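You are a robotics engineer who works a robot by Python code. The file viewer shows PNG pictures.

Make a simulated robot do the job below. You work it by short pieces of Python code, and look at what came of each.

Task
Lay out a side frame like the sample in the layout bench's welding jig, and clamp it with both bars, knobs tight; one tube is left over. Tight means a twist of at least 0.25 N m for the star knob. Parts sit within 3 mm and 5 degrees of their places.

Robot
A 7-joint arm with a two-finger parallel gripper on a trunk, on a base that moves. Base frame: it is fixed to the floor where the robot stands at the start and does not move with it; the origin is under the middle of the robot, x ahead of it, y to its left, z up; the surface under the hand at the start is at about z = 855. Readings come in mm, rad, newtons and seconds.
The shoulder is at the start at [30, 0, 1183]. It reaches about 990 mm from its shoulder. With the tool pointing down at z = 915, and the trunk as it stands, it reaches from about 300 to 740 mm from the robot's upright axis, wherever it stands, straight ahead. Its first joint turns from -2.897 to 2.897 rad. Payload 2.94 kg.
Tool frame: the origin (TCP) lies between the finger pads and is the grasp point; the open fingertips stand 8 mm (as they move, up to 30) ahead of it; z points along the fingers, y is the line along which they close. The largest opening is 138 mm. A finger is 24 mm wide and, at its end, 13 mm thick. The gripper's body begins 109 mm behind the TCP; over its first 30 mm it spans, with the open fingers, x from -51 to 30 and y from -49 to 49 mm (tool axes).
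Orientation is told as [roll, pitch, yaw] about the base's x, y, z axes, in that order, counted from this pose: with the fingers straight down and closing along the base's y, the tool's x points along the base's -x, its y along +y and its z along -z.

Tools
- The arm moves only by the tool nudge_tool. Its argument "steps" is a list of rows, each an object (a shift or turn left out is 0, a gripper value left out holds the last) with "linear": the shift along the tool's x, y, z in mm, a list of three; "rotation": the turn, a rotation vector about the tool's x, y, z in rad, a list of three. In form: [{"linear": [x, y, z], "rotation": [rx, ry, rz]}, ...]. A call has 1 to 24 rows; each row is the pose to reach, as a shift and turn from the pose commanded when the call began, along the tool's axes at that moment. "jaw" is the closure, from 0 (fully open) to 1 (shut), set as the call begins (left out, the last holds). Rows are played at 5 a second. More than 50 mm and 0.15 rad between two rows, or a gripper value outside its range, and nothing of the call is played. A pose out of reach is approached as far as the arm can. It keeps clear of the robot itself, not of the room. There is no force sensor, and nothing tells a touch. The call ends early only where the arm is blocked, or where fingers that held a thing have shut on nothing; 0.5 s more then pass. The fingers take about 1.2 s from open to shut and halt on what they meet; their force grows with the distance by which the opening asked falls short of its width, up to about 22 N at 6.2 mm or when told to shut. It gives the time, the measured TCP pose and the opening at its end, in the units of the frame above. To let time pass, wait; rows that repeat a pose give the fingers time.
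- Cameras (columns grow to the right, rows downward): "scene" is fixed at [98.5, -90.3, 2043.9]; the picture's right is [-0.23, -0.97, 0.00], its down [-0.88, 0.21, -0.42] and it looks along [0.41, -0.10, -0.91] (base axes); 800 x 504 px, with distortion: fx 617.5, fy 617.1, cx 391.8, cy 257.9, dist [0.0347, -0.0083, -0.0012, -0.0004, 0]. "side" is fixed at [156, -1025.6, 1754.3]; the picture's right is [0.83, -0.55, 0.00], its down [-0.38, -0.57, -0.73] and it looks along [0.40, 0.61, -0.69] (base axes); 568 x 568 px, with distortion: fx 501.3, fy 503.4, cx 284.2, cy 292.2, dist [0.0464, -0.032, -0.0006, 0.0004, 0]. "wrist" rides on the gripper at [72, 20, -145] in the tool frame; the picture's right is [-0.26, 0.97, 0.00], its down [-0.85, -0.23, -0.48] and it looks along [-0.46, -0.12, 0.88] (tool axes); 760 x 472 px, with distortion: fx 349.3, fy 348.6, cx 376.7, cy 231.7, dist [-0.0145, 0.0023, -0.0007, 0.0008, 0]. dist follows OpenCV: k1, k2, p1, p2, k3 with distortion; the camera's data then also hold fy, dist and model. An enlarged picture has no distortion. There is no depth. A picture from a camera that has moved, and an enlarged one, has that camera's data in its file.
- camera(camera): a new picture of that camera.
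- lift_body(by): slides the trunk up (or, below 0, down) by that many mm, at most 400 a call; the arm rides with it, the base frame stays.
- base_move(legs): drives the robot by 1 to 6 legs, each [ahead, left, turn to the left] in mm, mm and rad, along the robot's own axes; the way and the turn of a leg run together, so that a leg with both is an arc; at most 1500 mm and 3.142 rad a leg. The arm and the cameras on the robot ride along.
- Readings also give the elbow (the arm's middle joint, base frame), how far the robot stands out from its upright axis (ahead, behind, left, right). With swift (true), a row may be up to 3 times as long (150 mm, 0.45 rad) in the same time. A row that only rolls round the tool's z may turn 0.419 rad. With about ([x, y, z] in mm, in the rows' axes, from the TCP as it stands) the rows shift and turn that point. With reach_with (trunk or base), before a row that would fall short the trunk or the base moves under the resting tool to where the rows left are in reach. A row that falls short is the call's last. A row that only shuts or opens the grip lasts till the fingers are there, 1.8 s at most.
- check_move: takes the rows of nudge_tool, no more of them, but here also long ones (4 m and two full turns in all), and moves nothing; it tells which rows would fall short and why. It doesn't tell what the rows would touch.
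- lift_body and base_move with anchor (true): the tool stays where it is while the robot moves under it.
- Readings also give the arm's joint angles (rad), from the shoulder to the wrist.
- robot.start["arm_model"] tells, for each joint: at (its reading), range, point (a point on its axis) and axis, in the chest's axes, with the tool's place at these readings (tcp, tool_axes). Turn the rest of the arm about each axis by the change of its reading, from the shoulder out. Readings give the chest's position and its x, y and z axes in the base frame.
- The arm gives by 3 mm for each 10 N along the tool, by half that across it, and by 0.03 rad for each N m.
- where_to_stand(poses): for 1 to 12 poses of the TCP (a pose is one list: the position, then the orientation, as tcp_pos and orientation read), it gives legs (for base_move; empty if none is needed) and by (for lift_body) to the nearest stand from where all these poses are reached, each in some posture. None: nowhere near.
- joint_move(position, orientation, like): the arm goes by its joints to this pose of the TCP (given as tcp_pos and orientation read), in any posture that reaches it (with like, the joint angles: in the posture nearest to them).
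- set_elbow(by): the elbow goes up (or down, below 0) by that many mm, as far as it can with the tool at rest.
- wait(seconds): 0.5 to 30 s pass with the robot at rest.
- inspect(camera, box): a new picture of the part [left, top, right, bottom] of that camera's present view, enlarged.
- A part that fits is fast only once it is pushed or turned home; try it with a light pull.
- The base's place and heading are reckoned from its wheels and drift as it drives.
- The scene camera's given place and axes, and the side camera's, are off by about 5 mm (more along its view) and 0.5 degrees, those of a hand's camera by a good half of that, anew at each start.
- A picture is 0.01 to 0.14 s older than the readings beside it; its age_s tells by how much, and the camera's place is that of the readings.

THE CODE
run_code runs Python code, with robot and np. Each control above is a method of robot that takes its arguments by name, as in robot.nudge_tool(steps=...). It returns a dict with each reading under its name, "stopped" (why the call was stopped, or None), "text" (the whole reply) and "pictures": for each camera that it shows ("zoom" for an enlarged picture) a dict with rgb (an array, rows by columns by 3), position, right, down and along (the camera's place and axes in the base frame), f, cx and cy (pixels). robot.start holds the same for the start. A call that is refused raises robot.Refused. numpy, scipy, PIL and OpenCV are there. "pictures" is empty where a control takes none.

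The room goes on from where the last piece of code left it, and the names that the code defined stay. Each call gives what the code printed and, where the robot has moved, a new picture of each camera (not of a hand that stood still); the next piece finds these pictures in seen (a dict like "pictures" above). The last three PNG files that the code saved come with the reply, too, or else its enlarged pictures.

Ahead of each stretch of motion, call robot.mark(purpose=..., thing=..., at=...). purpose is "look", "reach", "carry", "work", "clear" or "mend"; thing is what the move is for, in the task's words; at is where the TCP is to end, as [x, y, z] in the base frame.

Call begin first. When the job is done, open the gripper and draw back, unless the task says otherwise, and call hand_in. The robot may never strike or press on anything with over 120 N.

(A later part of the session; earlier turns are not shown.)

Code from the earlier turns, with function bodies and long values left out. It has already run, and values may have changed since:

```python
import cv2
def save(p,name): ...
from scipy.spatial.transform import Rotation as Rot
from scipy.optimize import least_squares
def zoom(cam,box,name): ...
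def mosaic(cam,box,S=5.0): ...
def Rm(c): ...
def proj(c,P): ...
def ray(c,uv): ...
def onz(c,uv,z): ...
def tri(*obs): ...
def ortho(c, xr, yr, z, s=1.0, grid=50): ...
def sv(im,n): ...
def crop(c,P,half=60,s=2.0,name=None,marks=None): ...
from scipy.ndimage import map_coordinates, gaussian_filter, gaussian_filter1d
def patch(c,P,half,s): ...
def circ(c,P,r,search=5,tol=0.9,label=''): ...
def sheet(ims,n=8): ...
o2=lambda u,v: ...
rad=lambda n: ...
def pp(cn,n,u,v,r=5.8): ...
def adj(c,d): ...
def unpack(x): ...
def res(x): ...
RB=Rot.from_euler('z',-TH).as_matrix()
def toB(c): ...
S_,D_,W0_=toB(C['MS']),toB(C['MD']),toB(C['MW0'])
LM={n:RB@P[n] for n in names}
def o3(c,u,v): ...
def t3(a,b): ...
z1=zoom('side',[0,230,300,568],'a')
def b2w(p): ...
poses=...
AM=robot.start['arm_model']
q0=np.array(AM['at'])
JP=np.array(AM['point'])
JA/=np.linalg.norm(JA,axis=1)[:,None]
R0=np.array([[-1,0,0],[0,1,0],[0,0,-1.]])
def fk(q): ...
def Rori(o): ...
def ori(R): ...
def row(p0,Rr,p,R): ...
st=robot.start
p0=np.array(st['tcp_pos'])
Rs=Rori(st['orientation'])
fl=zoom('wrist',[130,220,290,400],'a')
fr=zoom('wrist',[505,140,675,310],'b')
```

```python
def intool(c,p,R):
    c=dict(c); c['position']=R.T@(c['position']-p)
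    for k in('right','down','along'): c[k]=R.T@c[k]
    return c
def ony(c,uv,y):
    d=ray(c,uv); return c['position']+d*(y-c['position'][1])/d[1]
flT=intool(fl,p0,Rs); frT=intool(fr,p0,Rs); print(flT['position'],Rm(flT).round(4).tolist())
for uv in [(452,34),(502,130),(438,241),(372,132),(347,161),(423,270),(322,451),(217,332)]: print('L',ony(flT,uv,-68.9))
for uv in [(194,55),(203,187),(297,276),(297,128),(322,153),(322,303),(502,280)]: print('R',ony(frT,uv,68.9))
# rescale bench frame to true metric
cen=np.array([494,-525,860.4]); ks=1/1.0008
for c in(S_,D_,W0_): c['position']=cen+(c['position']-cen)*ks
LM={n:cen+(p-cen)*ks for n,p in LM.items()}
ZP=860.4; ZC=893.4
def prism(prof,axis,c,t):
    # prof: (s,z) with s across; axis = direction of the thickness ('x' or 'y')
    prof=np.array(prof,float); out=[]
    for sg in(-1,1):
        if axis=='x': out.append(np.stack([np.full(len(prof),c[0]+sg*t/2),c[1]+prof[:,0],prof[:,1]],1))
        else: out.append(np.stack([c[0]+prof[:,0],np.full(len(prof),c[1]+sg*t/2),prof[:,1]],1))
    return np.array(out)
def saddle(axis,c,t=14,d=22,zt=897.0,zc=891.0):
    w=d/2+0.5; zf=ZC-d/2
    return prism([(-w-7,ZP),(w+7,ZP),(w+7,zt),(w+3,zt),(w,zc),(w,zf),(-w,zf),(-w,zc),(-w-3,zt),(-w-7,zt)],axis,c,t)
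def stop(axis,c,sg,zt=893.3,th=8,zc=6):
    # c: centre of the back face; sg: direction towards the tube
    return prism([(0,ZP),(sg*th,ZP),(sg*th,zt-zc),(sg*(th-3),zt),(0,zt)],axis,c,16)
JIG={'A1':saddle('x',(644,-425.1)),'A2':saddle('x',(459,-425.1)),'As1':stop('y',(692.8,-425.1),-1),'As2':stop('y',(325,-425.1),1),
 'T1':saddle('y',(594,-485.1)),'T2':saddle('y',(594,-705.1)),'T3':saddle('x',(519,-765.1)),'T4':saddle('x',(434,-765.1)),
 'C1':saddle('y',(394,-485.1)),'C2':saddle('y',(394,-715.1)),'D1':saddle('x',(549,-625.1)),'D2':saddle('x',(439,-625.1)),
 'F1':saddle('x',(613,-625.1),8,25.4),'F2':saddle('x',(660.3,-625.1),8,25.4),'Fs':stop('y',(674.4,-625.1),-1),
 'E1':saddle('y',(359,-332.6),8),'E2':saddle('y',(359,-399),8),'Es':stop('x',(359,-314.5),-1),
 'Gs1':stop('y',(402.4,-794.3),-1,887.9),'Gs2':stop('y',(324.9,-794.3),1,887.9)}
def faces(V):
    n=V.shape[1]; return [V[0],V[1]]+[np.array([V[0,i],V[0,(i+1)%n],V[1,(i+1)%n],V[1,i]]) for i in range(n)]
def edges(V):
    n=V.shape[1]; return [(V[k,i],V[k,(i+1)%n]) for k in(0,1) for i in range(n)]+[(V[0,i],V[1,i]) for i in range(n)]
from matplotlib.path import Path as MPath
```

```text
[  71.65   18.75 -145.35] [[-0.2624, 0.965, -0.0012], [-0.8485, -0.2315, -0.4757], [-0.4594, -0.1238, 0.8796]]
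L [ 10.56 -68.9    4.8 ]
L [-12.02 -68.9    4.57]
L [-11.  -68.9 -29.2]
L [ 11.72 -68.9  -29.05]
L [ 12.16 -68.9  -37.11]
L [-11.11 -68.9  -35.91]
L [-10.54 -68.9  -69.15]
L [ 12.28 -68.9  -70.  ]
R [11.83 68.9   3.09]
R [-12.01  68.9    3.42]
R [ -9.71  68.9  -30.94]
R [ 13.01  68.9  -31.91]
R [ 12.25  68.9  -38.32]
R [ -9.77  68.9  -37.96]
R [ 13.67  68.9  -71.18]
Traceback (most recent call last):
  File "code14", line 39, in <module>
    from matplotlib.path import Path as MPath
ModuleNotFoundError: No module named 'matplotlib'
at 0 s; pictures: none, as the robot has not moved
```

```python
def inpoly(pts,poly):
    x,y=pts[:,0,None],pts[:,1,None]; a=poly; b=np.roll(poly,-1,0)
    with np.errstate(all='ignore'):
        return (((a[:,1]>y)!=(b[:,1]>y))&(x<(b[:,0]-a[:,0])*(y-a[:,1])/(b[:,1]-a[:,1])+a[:,0])).sum(1)%2==1
def sil(c,V,step=1.5):
    # silhouette samples of a prism: 3D points, outward image normals
    if ((V.reshape(-1,3)-c['position'])@c['along']).min()<30: return np.zeros((0,3)),np.zeros((0,2))
    Ps=[];Ns=[]
    for a,b in edges(V):
        L=np.linalg.norm(b-a); n=int(L/step)
        if n<1: continue
        t=(np.arange(n)+0.5)/n; t=(0.6+t*(L-1.2))/L
        d=proj(c,b)-proj(c,a)
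        if np.linalg.norm(d)<3: continue
        d/=np.linalg.norm(d); Ps.append(a+t[:,None]*(b-a)); Ns.append(np.tile([d[1],-d[0]],(n,1)))
    if not Ps: return np.zeros((0,3)),np.zeros((0,2))
    Ps=np.vstack(Ps);Ns=np.vstack(Ns); uv=proj(c,Ps); F=[proj(c,f) for f in faces(V)]
    ins=lambda q:np.any([inpoly(q,f) for f in F],0)
    ip=ins(uv+0.5*Ns)|ins(uv+3*Ns); im=ins(uv-0.5*Ns)|ins(uv-3*Ns)
    Ns[ip]*=-1; k=ip!=im
    return Ps[k],Ns[k]
def samp(img,uv,N,ts):
    q=(uv[:,None]+N[:,None]*ts[None,:,None]).astype(np.float32)
    return cv2.remap(img,q[...,0],q[...,1],cv2.INTER_LINEAR).astype(float)
def find_edges(c,Ps,Ns,rng,mode='orange',thr=None):
    # rng in px; returns found uv and validity
    uv=proj(c,Ps); H,W=c['rgb'].shape[:2]; m=rng+5
    ts=np.arange(-m,m+0.01,0.25); pr=samp(c['rgb'],uv,Ns,ts)
    ok=(uv[:,0]>m)&(uv[:,0]<W-m)&(uv[:,1]>m)&(uv[:,1]<H-m)&(pr.sum(-1).min(1)>0)
    if mode=='orange':
        s=pr[...,0]-1.6*pr[...,1]+0.45*pr[...,2]; s=pr[...,0]-1.1*pr[...,1]; d=-gaussian_filter1d(s,4,axis=1,order=1)*4; thr=thr or 4
    elif mode=='yellow':
        s=pr[...,1]-1.1*pr[...,2]; d=-gaussian_filter1d(s,4,axis=1,order=1)*4; thr=thr or 4
    elif mode=='dark':
        d=gaussian_filter1d(pr.mean(-1),4,axis=1,order=1)*4; thr=thr or 2
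    else:
        d=np.linalg.norm(gaussian_filter1d(pr,4,axis=1,order=1),axis=-1)*4; thr=thr or 5
    d[:,np.abs(ts)>rng]=0; i=d.argmax(1); ok&=(d.max(1)>thr)&(np.abs(ts[i])<rng-0.3)
    return uv+Ns*ts[i][:,None],ok
def mmpx(c,P): return c['f']/((np.asarray(P)-c['position'])@c['along'])
def fit_prism(V,cams,rngs=(3,1.5,0.8),dof=2,mode='orange'):
    d=np.zeros(3)
    for rg in rngs:
        D=[]
        for c in cams:
            Ps,Ns=sil(c,V+d)
            if not len(Ps): continue
            k=mmpx(c,Ps.mean(0)); q,ok=find_edges(c,Ps,Ns,max(2.5,rg*k),mode); D.append((c,Ps[ok]-d,Ns[ok],q[ok],k))
        f=lambda x:np.concatenate([((proj(c,P+np.r_[x,np.zeros(3-dof)])-q)*N).sum(1)/k for c,P,N,q,k in D])
        s=least_squares(f,d[:dof],loss='cauchy',f_scale=0.2); d[:dof]=s.x
    return d,np.median(np.abs(s.fun)),len(s.fun)
for n,V in JIG.items(): print(n,*fit_prism(V,[S_,D_],dof=3))
def overlay(c,Vs,P,half,s=2,pts=None):
    im=crop(c,P,half,s); uv=proj(c,P); hw,hh=(half,half) if np.isscalar(half) else half; o=np.round(uv-[hw,hh])
    allp=[sil(c,V)[0] for V in Vs]+([pts] if pts is not None else [])
    for q in (proj(c,np.vstack(allp))-o)*s:
        if np.abs(q).max()<5000: cv2.circle(im,(int(q[0]*16),int(q[1]*16)),14,(0,255,255),-1,cv2.LINE_AA,4)
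    return im
sv(sheet([overlay(c,JIG.values(),P,110,2) for c in(S_,D_) for P in([660,-425,880],[640,-625,880],[364,-795,880],[360,-350,880])],4),'a.png')
```

```text
A1 [-0.14  0.11  0.34] 0.10707015714484477 243
A2 [-0.25  0.23  0.35] 0.10082562158402729 236
As1 [-0.06  0.12  0.38] 0.1063816550544418 138
As2 [-0.05  0.23  0.28] 0.10353733870244711 139
T1 [-0.1   0.1   0.15] 0.10237483657243691 239
T2 [-0.07  0.03  0.02] 0.07353975801284873 218
T3 [-0.17 -0.04 -0.  ] 0.1020037793022314 235
T4 [-0.19  0.07  0.1 ] 0.1010414675692777 235
C1 [-0.25  0.2   0.17] 0.0988701128989051 234
C2 [-0.23  0.07 -0.12] 0.08786723047168585 246
D1 [-0.17  0.08  0.15] 0.09707633284805903 234
D2 [-0.22  0.17  0.07] 0.09323055110916154 234
F1 [-0.08  0.05  0.18] 0.1105251191505992 233
F2 [-0.32  0.01  0.12] 0.10704751595540152 205
Fs [0.07 0.07 0.43] 0.08980678785093793 72
E1 [-0.28 -0.32  0.26] 0.08874533793338751 203
E2 [-0.27  0.11  0.22] 0.09851664973837798 228
Es [-0.36  0.25  1.48] 0.09613271281447018 97
Gs1 [0.25 0.36 0.52] 0.08707358232626485 92
Gs2 [0.02 0.37 0.42] 0.12152045822235089 113
at 0 s; pictures: a.png
```

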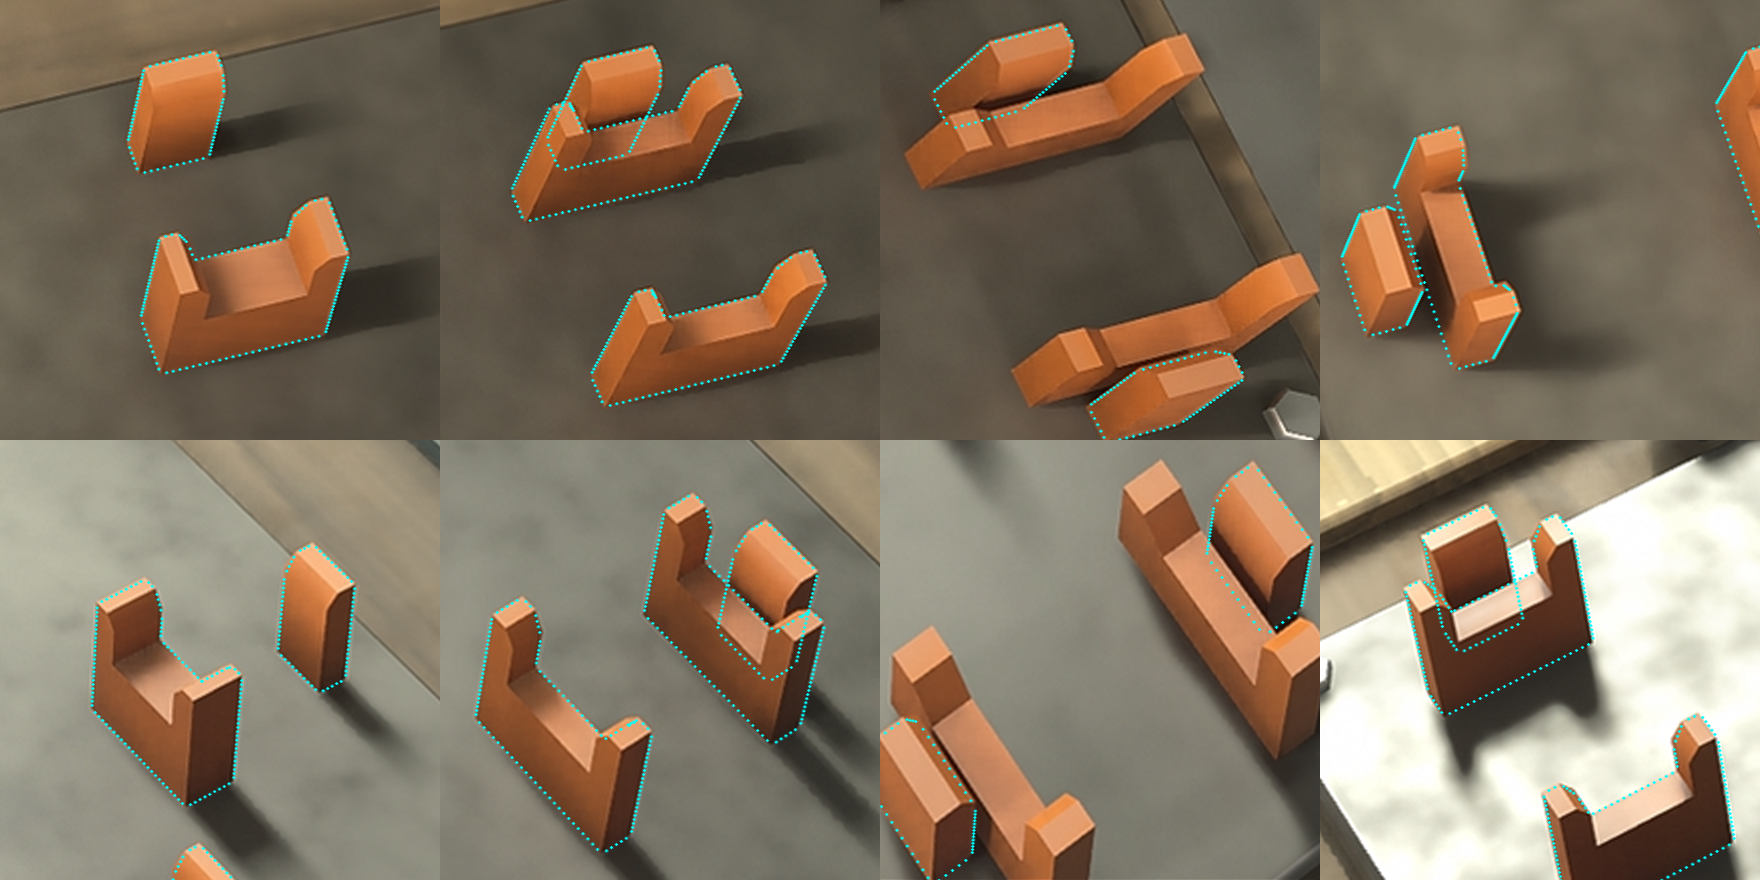

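```python
JIG['E1']=saddle('y',(359,-333.1),8); JIG['E2']=saddle('y',(359,-399.1),8); JIG['F2']=saddle('x',(660,-625.1),8,25.4)
JIG['Gs1']=stop('y',(402.6,-794.1),-1,888); JIG['Gs2']=stop('y',(325,-794.1),1,888); JIG['As1']=stop('y',(693,-425.1),-1)
def circ_pts(c,cen,ax,r,n=48):
    ax=ax/np.linalg.norm(ax); e1=np.cross(ax,[0.3,0.2,0.9]); e1/=np.linalg.norm(e1); e2=np.cross(ax,e1)
    th=np.linspace(0,2*np.pi,n,endpoint=False); rd=np.outer(np.cos(th),e1)+np.outer(np.sin(th),e2); P=cen+r*rd
    T=proj(c,P+0.01*np.cross(ax,rd))-proj(c,P); T/=np.linalg.norm(T,axis=1)[:,None]; N=np.stack([T[:,1],-T[:,0]],1)
    N*=np.sign(((proj(c,P)-proj(c,cen))*N).sum(1))[:,None]
    return P,N,rd
def cyl_sil(c,a,b,r,step=2.0,n=None):
    a=np.array(a,float);b=np.array(b,float); L=np.linalg.norm(b-a); u=(b-a)/L
    v=c['position']-a; v=v-u*(v@u); D=np.linalg.norm(v); v/=D; w=np.cross(u,v); cs=r/D; sn=np.sqrt(1-cs*cs)
    Ps=[];Ns=[];K=[];G=[]; n=n or int(L/step); t=(np.arange(n)+0.5)/n
    for sg in(-1,1):
        rd=cs*v+sg*sn*w; P=a+t[:,None]*(b-a)+r*rd
        T=proj(c,P+0.01*u)-proj(c,P); T/=np.linalg.norm(T,axis=1)[:,None]; N=np.stack([T[:,1],-T[:,0]],1)
        N*=np.sign(((proj(c,P+0.1*rd)-proj(c,P))*N).sum(1))[:,None]; Ps.append(P);Ns.append(N);K.append(np.ones(n,bool));G.append(np.zeros(n))
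    for j,(e,sg) in enumerate(((a,-1),(b,1))):
        P,N,rd=circ_pts(c,e,u,r); view=c['position']-P
        Ps.append(P);Ns.append(N);K.append(((view*rd).sum(1)>0)!=((view@u)*sg>0));G.append(np.full(len(P),j+1))
    return np.vstack(Ps),np.vstack(Ns),np.concatenate(K),np.concatenate(G)
def fit_model(model,x0,cams,rngs=(2.5,1.2,0.6),prior=None,mode='any',fs=0.15):
    # model(c,x)-> points, normals, keep mask (fixed count)
    x=np.array(x0,float)
    for rg in rngs:
        D=[]
        for c in cams:
            P,N,K=model(c,x)[:3]; k=np.median(mmpx(c,P)); q,ok=find_edges(c,P,N,max(2.0,rg*k),mode); D.append((c,N,q,ok&K,k))
        def f(y):
            r=[(((proj(c,model(c,y)[0])-q)*N).sum(1)/k)[ok] for c,N,q,ok,k in D]
            if prior is not None: r.append((y-np.array(x0))/np.array(prior)*0.1)
            return np.concatenate(r)
        s=least_squares(f,x,loss='cauchy',f_scale=max(fs,rg/6),x_scale='jac'); x=s.x
    return x,round(float(np.median(np.abs(s.fun))),3),len(s.fun)
def ytube(c,x): return cyl_sil(c,[x[0],x[1],x[4]],[x[2],x[3],x[4]],x[5],n=60)
TB={}
for n,(x,y1,y2,r) in dict(A=(342.5,255,-94.5,11),B=(392.5,215,-55,11),C=(442.5,238,-77.5,11),D=(492.4,268,92,11),E=(492.4,14,-74,11),F=(677,150,90,12.6),G=(677,261.5,200,17)).items():
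    s=fit_model(ytube,[x,y1,x,y2,887.5,r],[S_,D_,W0_]); TB[n]=s[0]; print(n,*s,'L',round(s[0][1]-s[0][3],2))
def bent(c,x):
    P,N,K,G=cyl_sil(c,[x[0],x[1],x[6]],[x[2],-135,x[6]],11,n=60); P2,N2,K2,G2=cyl_sil(c,[x[3],x[4],x[6]],[730,x[5],x[6]],11,n=60)
    return np.vstack([P,P2]),np.vstack([N,N2]),np.r_[K&(G!=2),K2&(G2!=2)]
s=fit_model(bent,[786.4,139,786.4,527,-189.5,-189.5,887.5],[S_,D_,W0_]); TB['T']=s[0]; print(s)
s=fit_model(lambda c,x:cyl_sil(c,[x[0],x[1],x[2]],[x[0],x[1],x[3]],x[4],n=30),[721.5,172,858.4,898.4,11],[S_,D_,W0_]); TB['bush']=s[0]; print(s)
print(LM)
def pts_of(m): return m[0][m[2]]
sv(sheet([overlay(c,[],P,130,2,pts=np.vstack([pts_of(ytube(c,TB[n])) for n in 'ABCDEFG']+[pts_of(bent(c,TB['T']))])) for c in(S_,D_,W0_) for P in([677,200,887],[370,240,887],[470,-70,887])],3),'a.png')
```

```text
A [343.69 254.45 343.63 -94.41 883.67  10.99] 0.044 473 L 348.86
B [393.72 214.84 393.53 -54.66 883.82  10.98] 0.011 483 L 269.5
C [443.71 237.39 443.66 -77.34 883.71  11.  ] 0.045 475 L 314.73
D [493.73 267.44 493.69  92.67 883.68  11.02] 0.067 466 L 174.78
E [493.7   14.26 493.62 -74.04 883.68  11.  ] 0.084 386 L 88.31
F [678.76 149.24 678.65  90.92 883.75  12.47] 0.019 425 L 58.32
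G [678.84 259.47 678.77 200.54 883.64  16.95] 0.032 448 L 58.93
(array([ 788.92,  138.29,  788.85,  529.26, -189.92, -190.2 ,  883.52]), 0.09, 750)
(array([721.65, 171.95, 859.04, 898.36,  10.86]), 0.095, 302)
{'s1': array([828.99, 320.11, 858.91]), 's2': array([ 828.93, -260.  ,  858.88]), 's3': array([ 318.71, -259.83,  858.93]), 's4': array([318.73, 320.07, 858.89]), 'h1': array([605.81, 205.03, 882.79]), 'h2': array([605.79, 150.04, 882.79]), 'h3': array([605.77,  95.05, 882.77]), 'h4': array([551.81, 205.01, 882.79]), 'h5': array([551.81, 150.  , 882.79]), 'h6': array([551.77,  95.03, 882.79]), 'k1': array([ 394.13, -190.73,  880.74]), 'k2': array([ 437.64, -282.53,  874.73]), 'bush': array([721.5 , 172.03, 898.07]), 'b1': array([ 697.94, -310.81,  864.22]), 'b2': array([ 319.58, -311.03,  864.22]), 'c1': array([ 775.04, -325.96,  862.01]), 'b3': array([ 697.83, -824.33,  864.23]), 'b4': array([ 319.73, -824.3 ,  864.22])}
at 0 s; pictures: a.png
```

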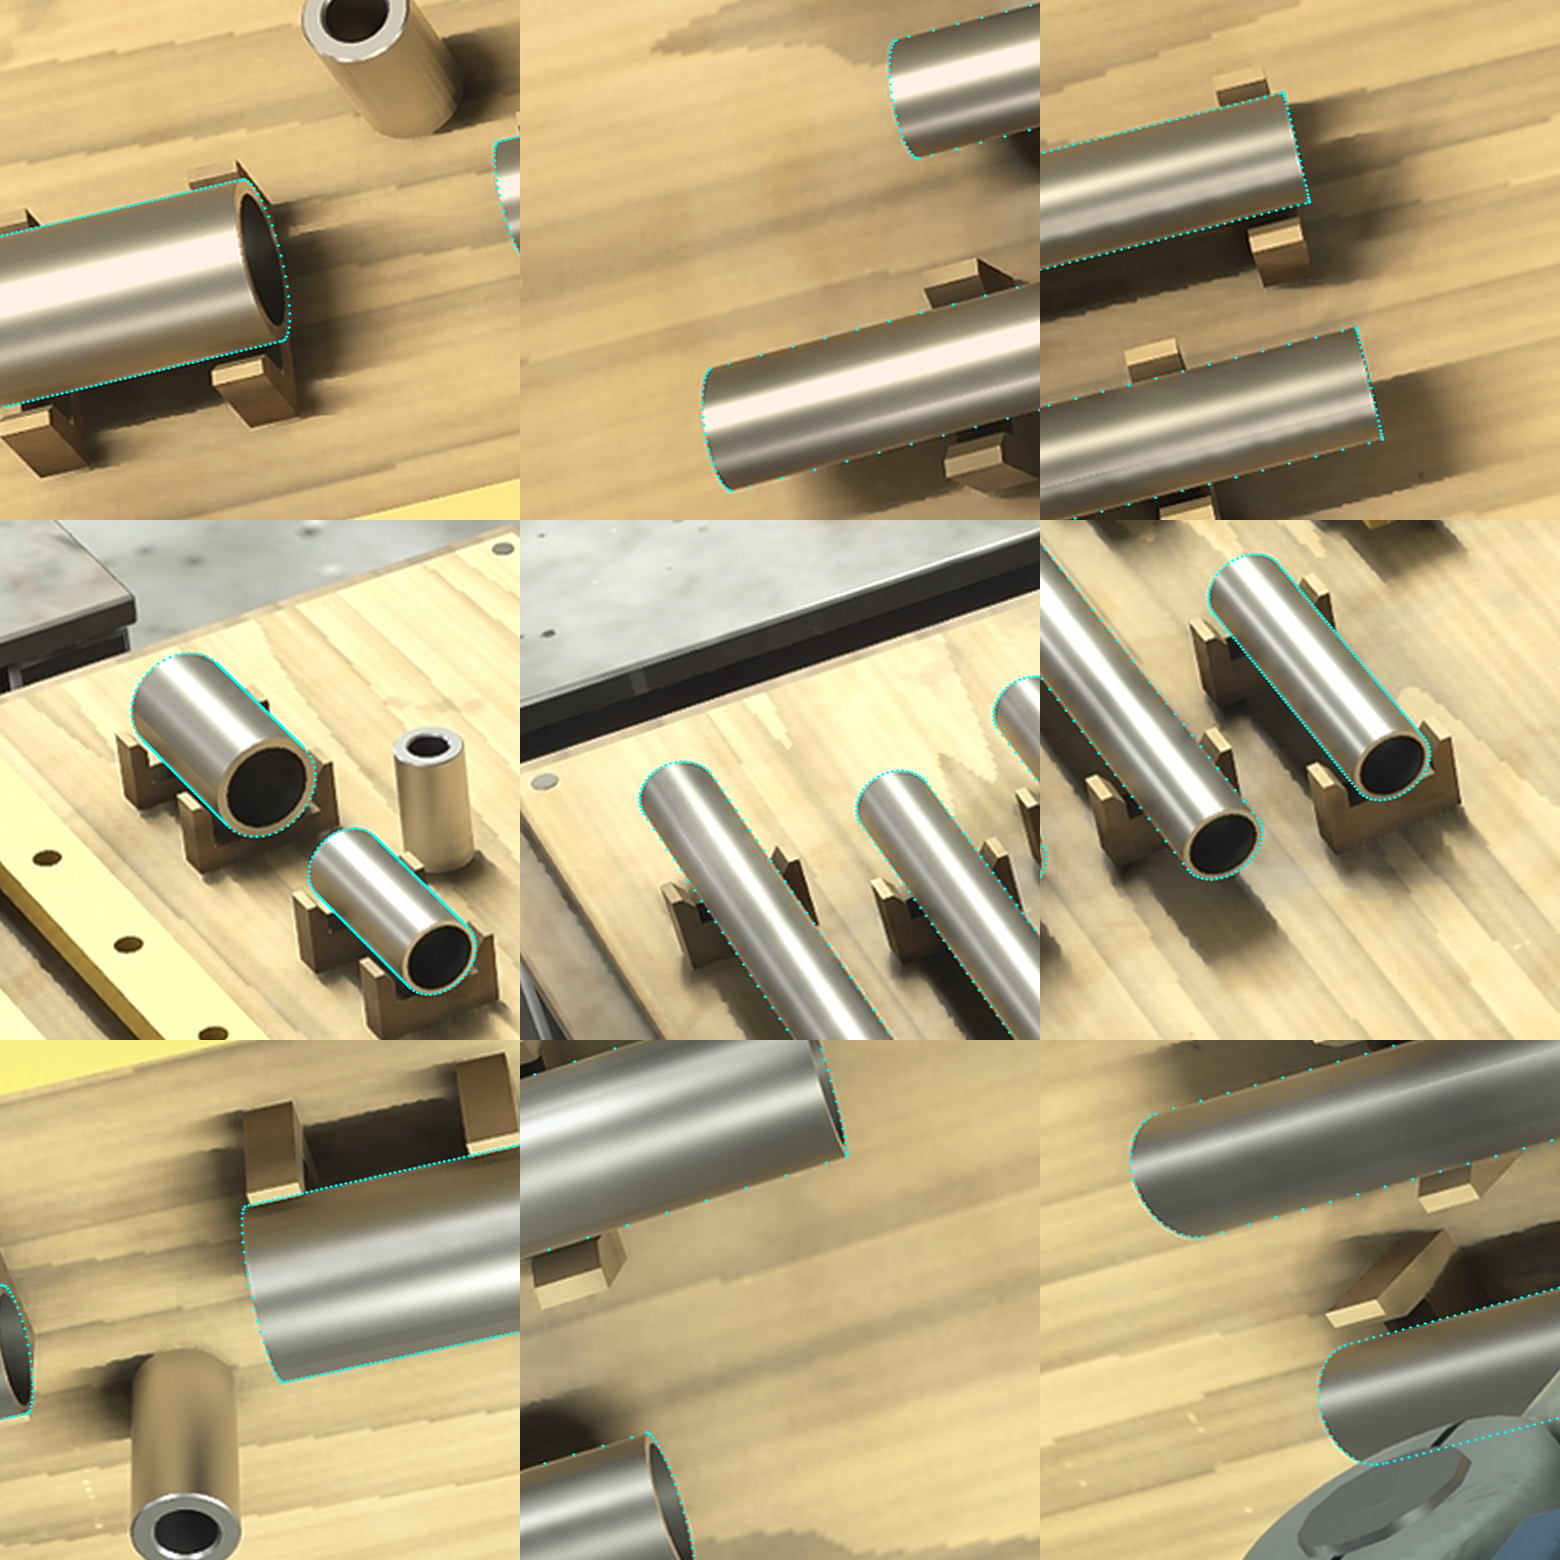

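```python
robot.mark(purpose='reach',thing='long tube (back post)',at=[461,103,1149])
r=robot.base_move(legs=[[88,-171,0]]); print(r['text']); last=r
```

```text
time: 2.2
tcp_pos: [457.8, 101.6, 1150.0]
orientation: [0.001, 0.001, -0.005]
opening: 137.8
joint angles: [-0.693, 0.194, -0.021, 1.785, 0.005, 1.161, 0.67]
elbow: [194.2, -103.4, 1528.9]
trunk travel left (down, up): [-403.0, 50.0]
robot x, y, heading: [86.5, -169.0, -0.003]
stands out: [423.0, 283.0, 367.0, 283.0]
chest position: [84.1, -169.2, 1183.0]
chest axes: [[1.0, -0.0048, 0.0002], [0.0048, 1.0, -0.0003], [-0.0002, 0.0003, 1.0]]
at 2 s; pictures: scene, wrist, side
```

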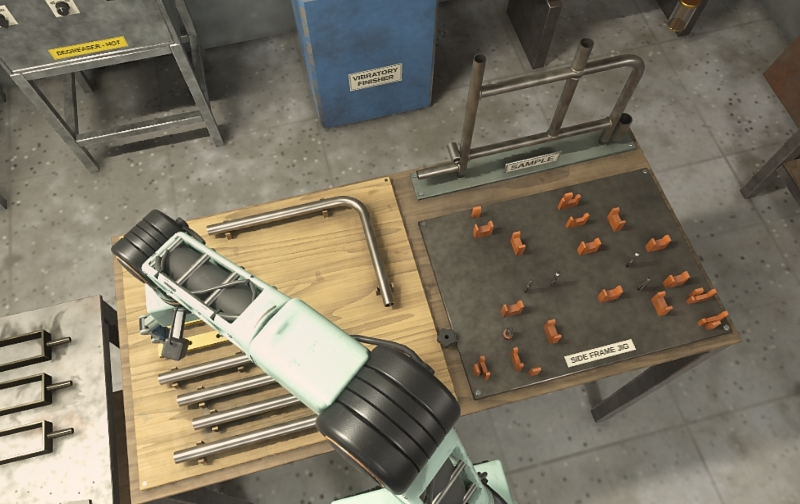

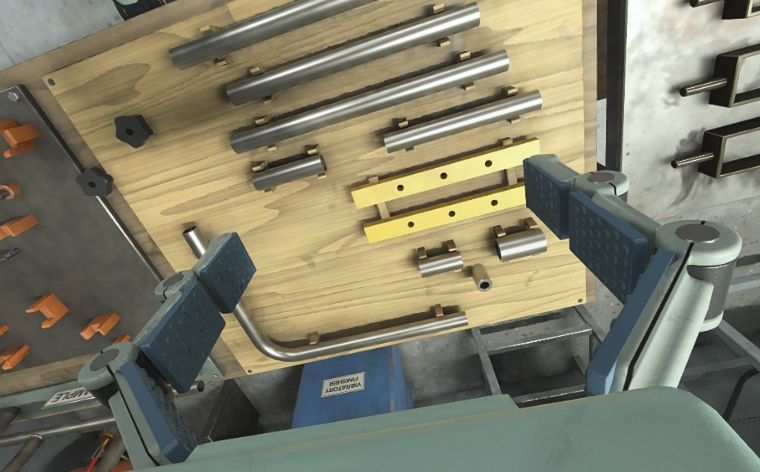

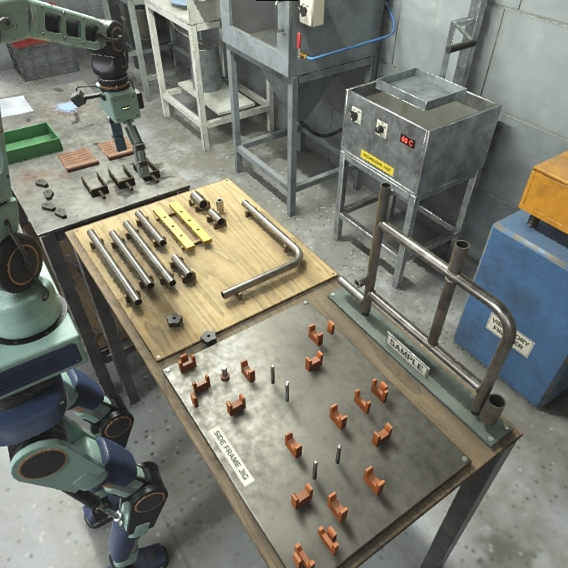

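```python
def box(c,sx,sy,z0,z1): return prism([(-sy/2,z0),(sy/2,z0),(sy/2,z1),(-sy/2,z1)],'x',c,sx)
UP=np.array([0,0,1.])
def hole(P,r): 
    def m(c):
        Pp,N,_=circ_pts(c,np.array(P,float),UP,r,36); return Pp,N
    return m
def kept(m): return m[0][m[2]],m[1][m[2]]
WORLD={}
for n in 'ABCDEFG': WORLD[n]=((lambda c,n=n:kept(ytube(c,TB[n]))),'any')
WORLD['T']=((lambda c:kept(bent(c,TB['T']))),'any')
for n in('h1','h2','h3','h4','h5','h6'): WORLD[n]=(hole(LM[n],4.42),'dark')
for n in('k1','k2'): WORLD[n]=(hole(LM[n],4.3),'dark')
for n in('s1','s2','s3','s4'): WORLD[n]=(hole(LM[n],4.0),'any')
for n in JIG: WORLD['J'+n]=((lambda c,n=n:sil(c,JIG[n])),'orange')
for n,cx in(('bar2',605.8),('bar1',551.8)):
    V=box((cx,150),25,230,870.8,882.8); print(n,fit_prism(V,[S_,D_,W0_],rngs=(1.5,0.8),dof=3,mode='any'))
def adjc(c,d):
    # small change about a point 200 mm in front of the camera
    R=Rot.from_rotvec(d[3:6]).as_matrix(); o=c['position']+200*c['along']; c=dict(c)
    c['position']=o+R@(c['position']-o)+d[:3]
    for k in('right','down','along'): c[k]=R@c[k]
    return c
def inview(c,P):
    uv=proj(c,P); H,W=c['rgb'].shape[:2]
    ok=((P-c['position'])@c['along']>40)&(uv[:,0]>0)&(uv[:,0]<W-1)&(uv[:,1]>0)&(uv[:,1]<H-1)
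    if c.get('mask') is not None: ok[ok]=~c['mask'][uv[ok,1].astype(int),uv[ok,0].astype(int)]
    return ok
def locate(c,rngs=(5,3,1.5,0.7),use=None,show=None):
    for rg in rngs:
        Ps=[];Ns=[];Qs=[]
        for n,(m,mode) in WORLD.items():
            if use and not use(n): continue
            with np.errstate(all='ignore'): P,N=m(c)
            if not len(P): continue
            k=inview(c,P)&np.isfinite(N).all(1); P,N=P[k],N[k]
            if len(P)<3: continue
            q,ok=find_edges(c,P,N,max(2.5,rg*np.median(mmpx(c,P))),mode); Ps.append(P[ok]);Ns.append(N[ok]);Qs.append(q[ok])
        P,N,Q=np.vstack(Ps),np.vstack(Ns),np.vstack(Qs); k=np.sqrt(mmpx(c,P)*c['f']/250)
        s=least_squares(lambda d:((proj(adjc(c,d),P)-Q)*N).sum(1)/k,np.zeros(6),loss='cauchy',f_scale=max(0.1,rg/6),x_scale=[1,1,1,.005,.005,.005]); c=adjc(c,s.x)
    good=np.abs(s.fun)<0.25; c['q']=(int(good.sum()),len(good),round(float(np.median(np.abs(s.fun))),3)); c['pts']=P[good]
    if show: showpts(c,P[good],show)
    return c
def showpts(c,P,name,sc=0.5,P2=None):
    im=cv2.resize(c['rgb'],None,fx=sc,fy=sc,interpolation=cv2.INTER_AREA)
    for PP,col in((P,(0,255,255)),(P2,(255,0,255))):
        if PP is None or not len(PP): continue
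        PP=PP[(PP-c['position'])@c['along']>30]
        for q in (proj(c,PP)+0.5)*sc-0.5: cv2.circle(im,(int(q[0]*16),int(q[1]*16)),12,col,-1,cv2.LINE_AA,4)
    if name: sv(im,name)
    return im
def handmask(c,opening):
    ct=dict(c); ct['position']=HEp; ct['right'],ct['down'],ct['along']=HER.T
    m=np.zeros(c['rgb'].shape[:2],np.uint8); h=opening/2; dz=tipz(opening)-8
    for sg in(-1,1):
        for pts in([(x,sg*y,z) for x in(-14,14) for y,z in((h-1,9+dz),(h+15,9+dz),(h+24,-30+dz),(h+28,-80+dz),(h-1,-80+dz))],
                   [(x,sg*y,z) for x in(-17,17) for y,z in((h+28,-66+dz),(h-3,-66+dz),(h+28,-90+dz),(22,-112),(55,-112))]):
            cv2.fillConvexPoly(m,cv2.convexHull(proj(ct,np.array(pts)).astype(np.int32)),1)
    S=c['f']/349.3; o=np.array([c['cx'],c['cy']])-S*np.array([376.7,231.7])
    cv2.fillPoly(m,[(np.array([(165,472),(192,442),(500,388),(690,382),(760,425),(760,472)])*S+o).astype(np.int32)],1)
    return m>0
def tipz(opening): return 30-22*(max(0,opening-40)/98)**2
Rc=Rm(intool(robot.start['pictures']['wrist'],p0,Rs)).T; U_,_,V_=np.linalg.svd(Rc); HER0=U_@V_; HEp0=np.array([72,20,-145.])
HER,HEp=HER0.copy(),HEp0.copy()
BWR,BWp=RB.copy(),np.zeros(3)     # reported base frame -> bench frame
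LOG=[]
def wshot(S=3.0,rngs=(5,3,1.5,0.7),show='w.png',log=True,use=None):
    m=mosaic('wrist',[0,0,760,472],S); m['mask']=handmask(m,last['opening'])
    U_,_,V_=np.linalg.svd(Rm(m).T); Rt=U_@V_@HER0.T; pt=m['position']-Rt@HEp0
    c=dict(m); c['position']=BWR@(pt+Rt@HEp)+BWp; c['right'],c['down'],c['along']=(BWR@Rt@HER).T
    c2=locate(c,rngs,show=show,use=use)
    c2['R']=Rm(c2).T@HER.T; c2['p']=c2['position']-c2['R']@HEp
    print('fit',c2['q'],'tcp B',c2['p'],'ori deg',np.degrees(ori(c2['R'])),'vs reading',c2['p']-(BWR@pt+BWp),np.degrees(Rot.from_matrix(c2['R']@(BWR@Rt).T).as_rotvec()))
    if log: LOG.append(dict(pt=pt,Rt=Rt,pm=np.array(last['tcp_pos']),Rr=Rori(last['orientation']),cp=c2['position'],cR=Rm(c2).T,cmd=(None if 'CMD' not in globals() else (CMD[0].copy(),CMD[1].copy())),q=last['joint angles']))
    return c2
W1=wshot(rngs=(8,5,3,1.5,0.7)); print(LOG[-1]['pt'],LOG[-1]['pm'])
```

```text
bar2 (array([-0.18,  0.73,  0.31]), np.float64(0.09585237567932077), 993)
bar1 (array([-0.17,  0.69,  0.34]), np.float64(0.09027961075101167), 971)
fit (1874, 2035, 0.075) tcp B [ 460.61   90.6  1147.58] ori deg [-0.1  -0.31 -1.35] vs reading [ 1.48 -2.53 -0.45] [-0.07 -0.3  -0.04]
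[ 457.34  101.56 1148.03] [ 457.8  101.6 1150. ]
at 2 s; pictures: w.png
```

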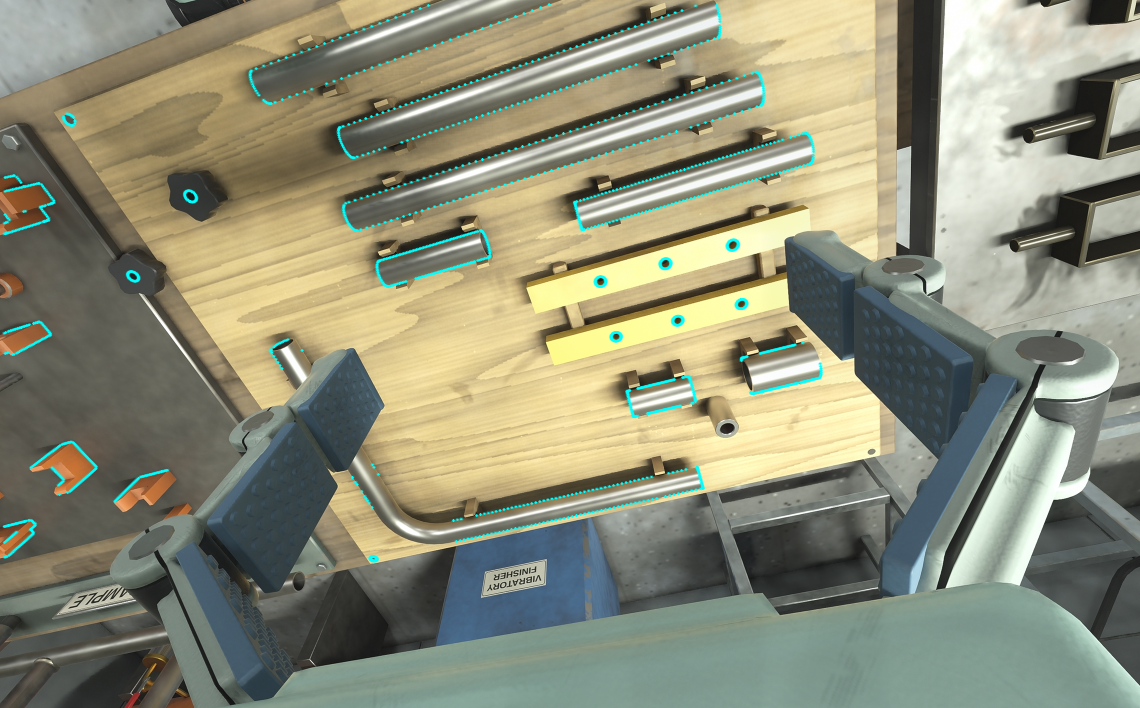

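```python
from scipy.spatial.transform import Slerp
def RY(deg): return Rori([0,0,np.radians(deg)])
def plan(way,blend=40,vmax=48,wmax=0.145,acc=0.35,vend=0.12,vstart=0.2):
    # way: list of (p,R); rounded corners, eased speed; returns the row poses
    Pw=[CMD[0]]+[np.array(w[0],float) for w in way]; Rw=[CMD[1]]+[w[1] for w in way]
    E=np.unwrap(np.array([ori(R) for R in Rw]),axis=0); X=np.hstack([np.array(Pw),E])
    pts=[X[0]]
    for i in range(1,len(X)-1):
        la=np.linalg.norm(X[i,:3]-X[i-1,:3]); lb=np.linalg.norm(X[i+1,:3]-X[i,:3])
        bl=blend if np.isscalar(blend) else blend[i-1]; ba,bb=(bl,bl) if np.isscalar(bl) else bl
        fa=min(ba/max(la,1e-6),1.0 if i==1 else 0.5); fb=min(bb/max(lb,1e-6),1.0 if i==len(X)-2 else 0.5)
        a=X[i]+fa*(X[i-1]-X[i]); b=X[i]+fb*(X[i+1]-X[i])
        for t in np.linspace(0,1,21): pts.append((1-t)**2*a+2*t*(1-t)*X[i]+t*t*b)
    pts.append(X[-1]); pts=np.array(pts); d=np.diff(pts,axis=0)
    s=np.r_[0,np.cumsum(np.maximum(np.linalg.norm(d[:,:3],axis=1)/vmax,np.linalg.norm(d[:,3:],axis=1)/wmax)+1e-9)]
    for n in range(1,200):
        i=np.arange(n); v=np.minimum(1,np.minimum(vstart+acc*i,vend+acc*(n-1-i)))
        if v.sum()>=s[-1]: break
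    ss=np.cumsum(v)*s[-1]/v.sum(); Y=np.stack([np.interp(ss,s,pts[:,k]) for k in range(6)],1)
    return [(y[:3],Rori(y[3:])) for y in Y]
def play(poses,jaw=None,quiet=False):
    global CMD,last
    k=int(np.ceil(len(poses)/24)); n=int(np.ceil(len(poses)/k))
    for i in range(0,len(poses),n):
        ch=poses[i:i+n]; kw={} if jaw is None or i else dict(jaw=float(jaw))
        r=robot.nudge_tool(steps=[row(CMD[0],CMD[1],p,R) for p,R in ch],**kw); last=r
        CMD=(np.array(ch[-1][0],float),ch[-1][1])
        if r['stopped']: print('STOPPED',r['text']); return False
    pm=BWR@np.array(r['tcp_pos'])+BWp
    if not quiet: print('t',r['time'],'rows',len(poses),'cmd',CMD[0],'read-cmd',pm-CMD[0],np.degrees(Rot.from_matrix(BWR@Rori(r['orientation'])@CMD[1].T).as_rotvec()),'open',r['opening'],'q',r['joint angles'],'chest z',r['chest position'][2])
    extra=[l for l in r['text'].split('\n') if l.split(':')[0] not in robot.start]
    if extra: print(extra)
    return True
def go(way,jaw=None,**kw): return play(plan(way,**kw),jaw)
def chk(way): return robot.check_move(steps=[row(CMD[0],CMD[1],p,R) for p,R in way])['text']
def jw(op): return 1-op/138
# hand-eye first guess: the tool stands upright in both views
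Rfix=RY(np.degrees(ori(W1['R'])[2])); HER=Rfix.T@Rm(W1).T
tcp_c=HER0.T@(np.array([0.3,1.55,0])-HEp0); HEp=-HER@tcp_c
CMD=(W1['position']-Rfix@HEp,Rfix); BWp=CMD[0]-BWR@((LOG[-1]['pt']+LOG[-1]['pm'])/2); LOG[-1]['cmd']=(CMD[0].copy(),CMD[1].copy())
print(HEp,CMD[0],BWp)
for nm,p,y in [('G',(678.8,230,945),90),('bush',(721.6,172,960),90),('T',(789,-88,960),90),('Tp',(594,-663,960),90),('Fp',(636,-625,960),0),('Gp',(364,-794,960),0),('Cp',(394,-595,910),90),('k1',(394,-191,895),90)]:
    print(nm,chk([((500,-170,1000),RY(90)),(p,RY(y))]))
pA=np.array([343.65,80.0,899])
robot.mark(purpose='reach',thing='long tube (back post)',at=list(b2w(pA)))
go([(pA+[0,0,100],RY(90)),(pA+[0,0,42],RY(90))],jaw=jw(37),blend=50)
W=wshot()
```

```text
[  72.49   18.71 -144.57] [ 460.35   92.15 1147.58] [ 0.98 -0.99 -1.44]
G every row is in reach
bush every row is in reach
T every row is in reach
Tp every row is in reach
Fp every row is in reach
Gp every row is in reach
Cp every row is in reach
k1 every row is in reach
t 5.6 rows 15 cmd [343.65  80.   941.  ] read-cmd [ 2.27 -1.02  1.56] [-0.23  0.11  0.05] open 37.3 q [-0.67, 0.349, 0.201, 2.325, -0.148, 0.483, -0.604] chest z 1183.9
["joints allow a turn about the tool's z of: [4.712, -3.316]"]
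fit (789, 813, 0.049) tcp B [344.85  77.13 940.98] ori deg [ 0.06  0.25 89.99] vs reading [-0.91 -1.23 -0.27] [-0.1  -0.01 -0.06]
at 6 s; pictures: scene, wrist, side, w.png
```

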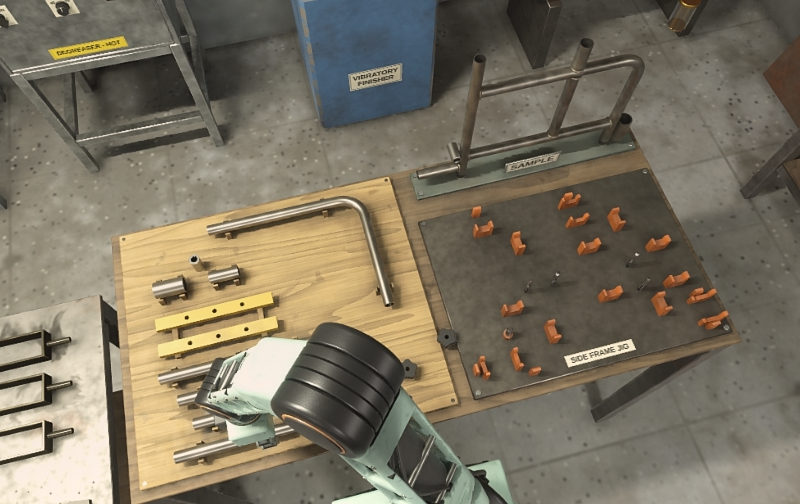

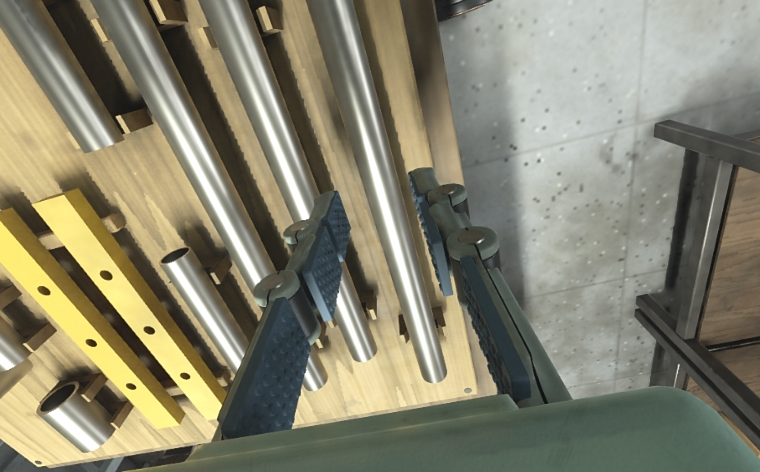

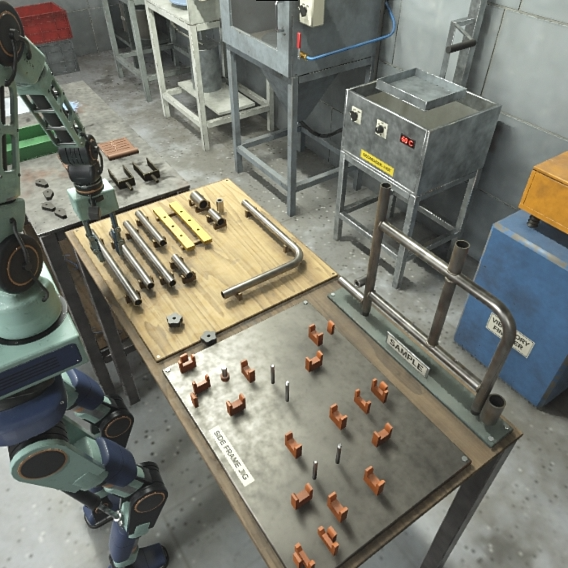

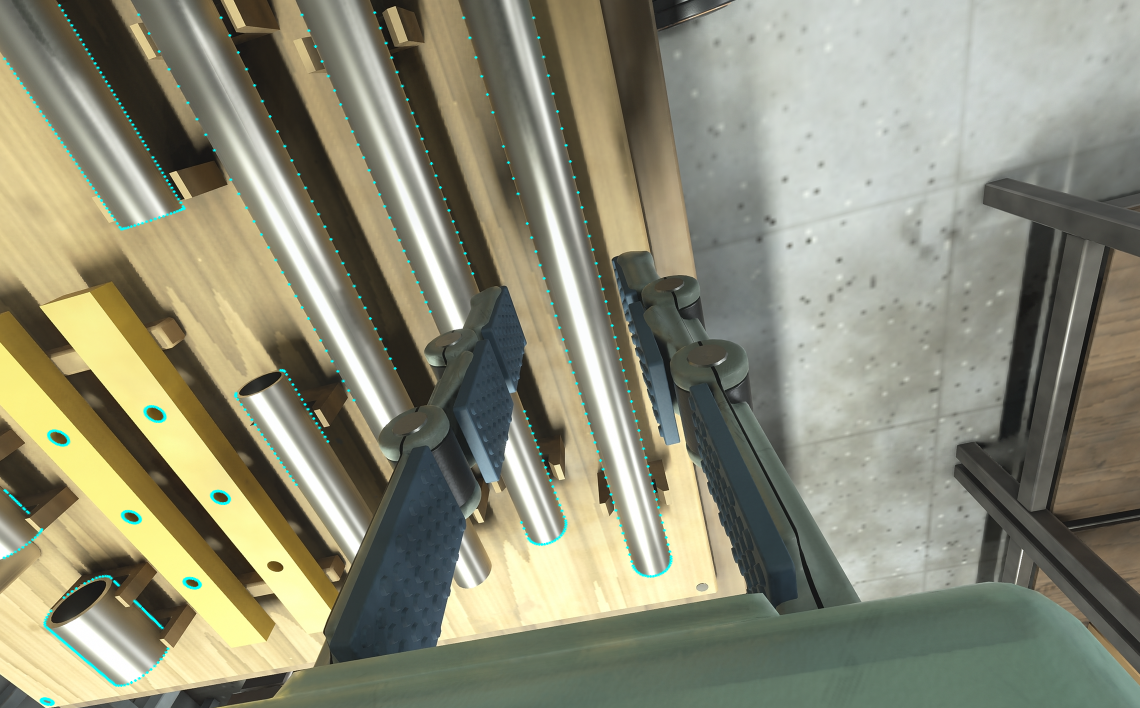

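```python
def camT(c):
    ct=dict(c); ct['position']=HEp; ct['right'],ct['down'],ct['along']=HER.T; return ct
ct=camT(W)
print([ony(ct,np.array(uv)*2,y) for uv,y in(((506,287),-18.65),((526,345),-18.65),((612,258),18.65))])
def err(W): return W['p']-CMD[0]
e=err(W)
go([(pA-e,RY(90))],vmax=25)
def grip(j=1.0): return play([CMD],jaw=j)
grip()
wA=WORLD.pop('A'); W=wshot()
def xtube(L,r): return lambda c,x: cyl_sil(c,[x[0]-L/2,x[1]-x[3]*L/2,x[2]-x[4]*L/2],[x[0]+L/2,x[1]+x[3]*L/2,x[2]+x[4]*L/2],r,n=100)
def masked(model): 
    def m(c,x):
        P,N,K=model(c,x)[:3]; return P,N,K&inview(c,P)
    return m
def held_tube(W,L,r,x0=(0,0,15.3,0,0),rngs=(3,1.5,0.7)):
    ct=camT(W); m=masked(xtube(L,r)); x,e,n=fit_model(m,x0,[ct],rngs,prior=[20,20,20,.2,.2])
    print('held: centre',x[:3],'slopes deg',np.degrees(x[3:]),e,n); showpts(ct,pts_of(m(ct,x)),'h.png'); return x
hA=held_tube(W,349,11)
print('tube centre in B',W['p']+W['R']@hA[:3])
```

```text
[array([ 11.84, -18.65,  23.33]), array([-11.39, -18.65,  22.87]), array([ 119.72,   18.65, -276.57])]
t 6.9 rows 5 cmd [342.45  82.87 899.02] read-cmd [0.06 1.17 1.04] [-0.23  0.11 -0.07] open 37.3 q [-0.723, 0.471, 0.157, 2.321, -0.201, 0.367, -0.543] chest z 1183.9
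["joints allow a turn about the tool's z of: [4.712, -3.316]"]
t 7.7 rows 1 cmd [342.45  82.87 899.02] read-cmd [0.16 1.17 1.14] [-0.23  0.11 -0.07] open 21.5 q [-0.723, 0.469, 0.155, 2.321, -0.201, 0.367, -0.543] chest z 1183.9
["joints allow a turn about the tool's z of: [4.712, -3.316]"]
fit (392, 418, 0.046) tcp B [343.72  81.71 899.15] ori deg [ 0.05  0.17 89.94] vs reading [ 0.4  -0.3   0.87] [ 0.05  0.04 -0.06]
held: centre [-0.02 -0.31 15.68] slopes deg [-0.09  0.44] 0.023 84
tube centre in B [344.02  81.68 883.47]
at 8 s; pictures: scene, wrist, side, w.png, h.png
```

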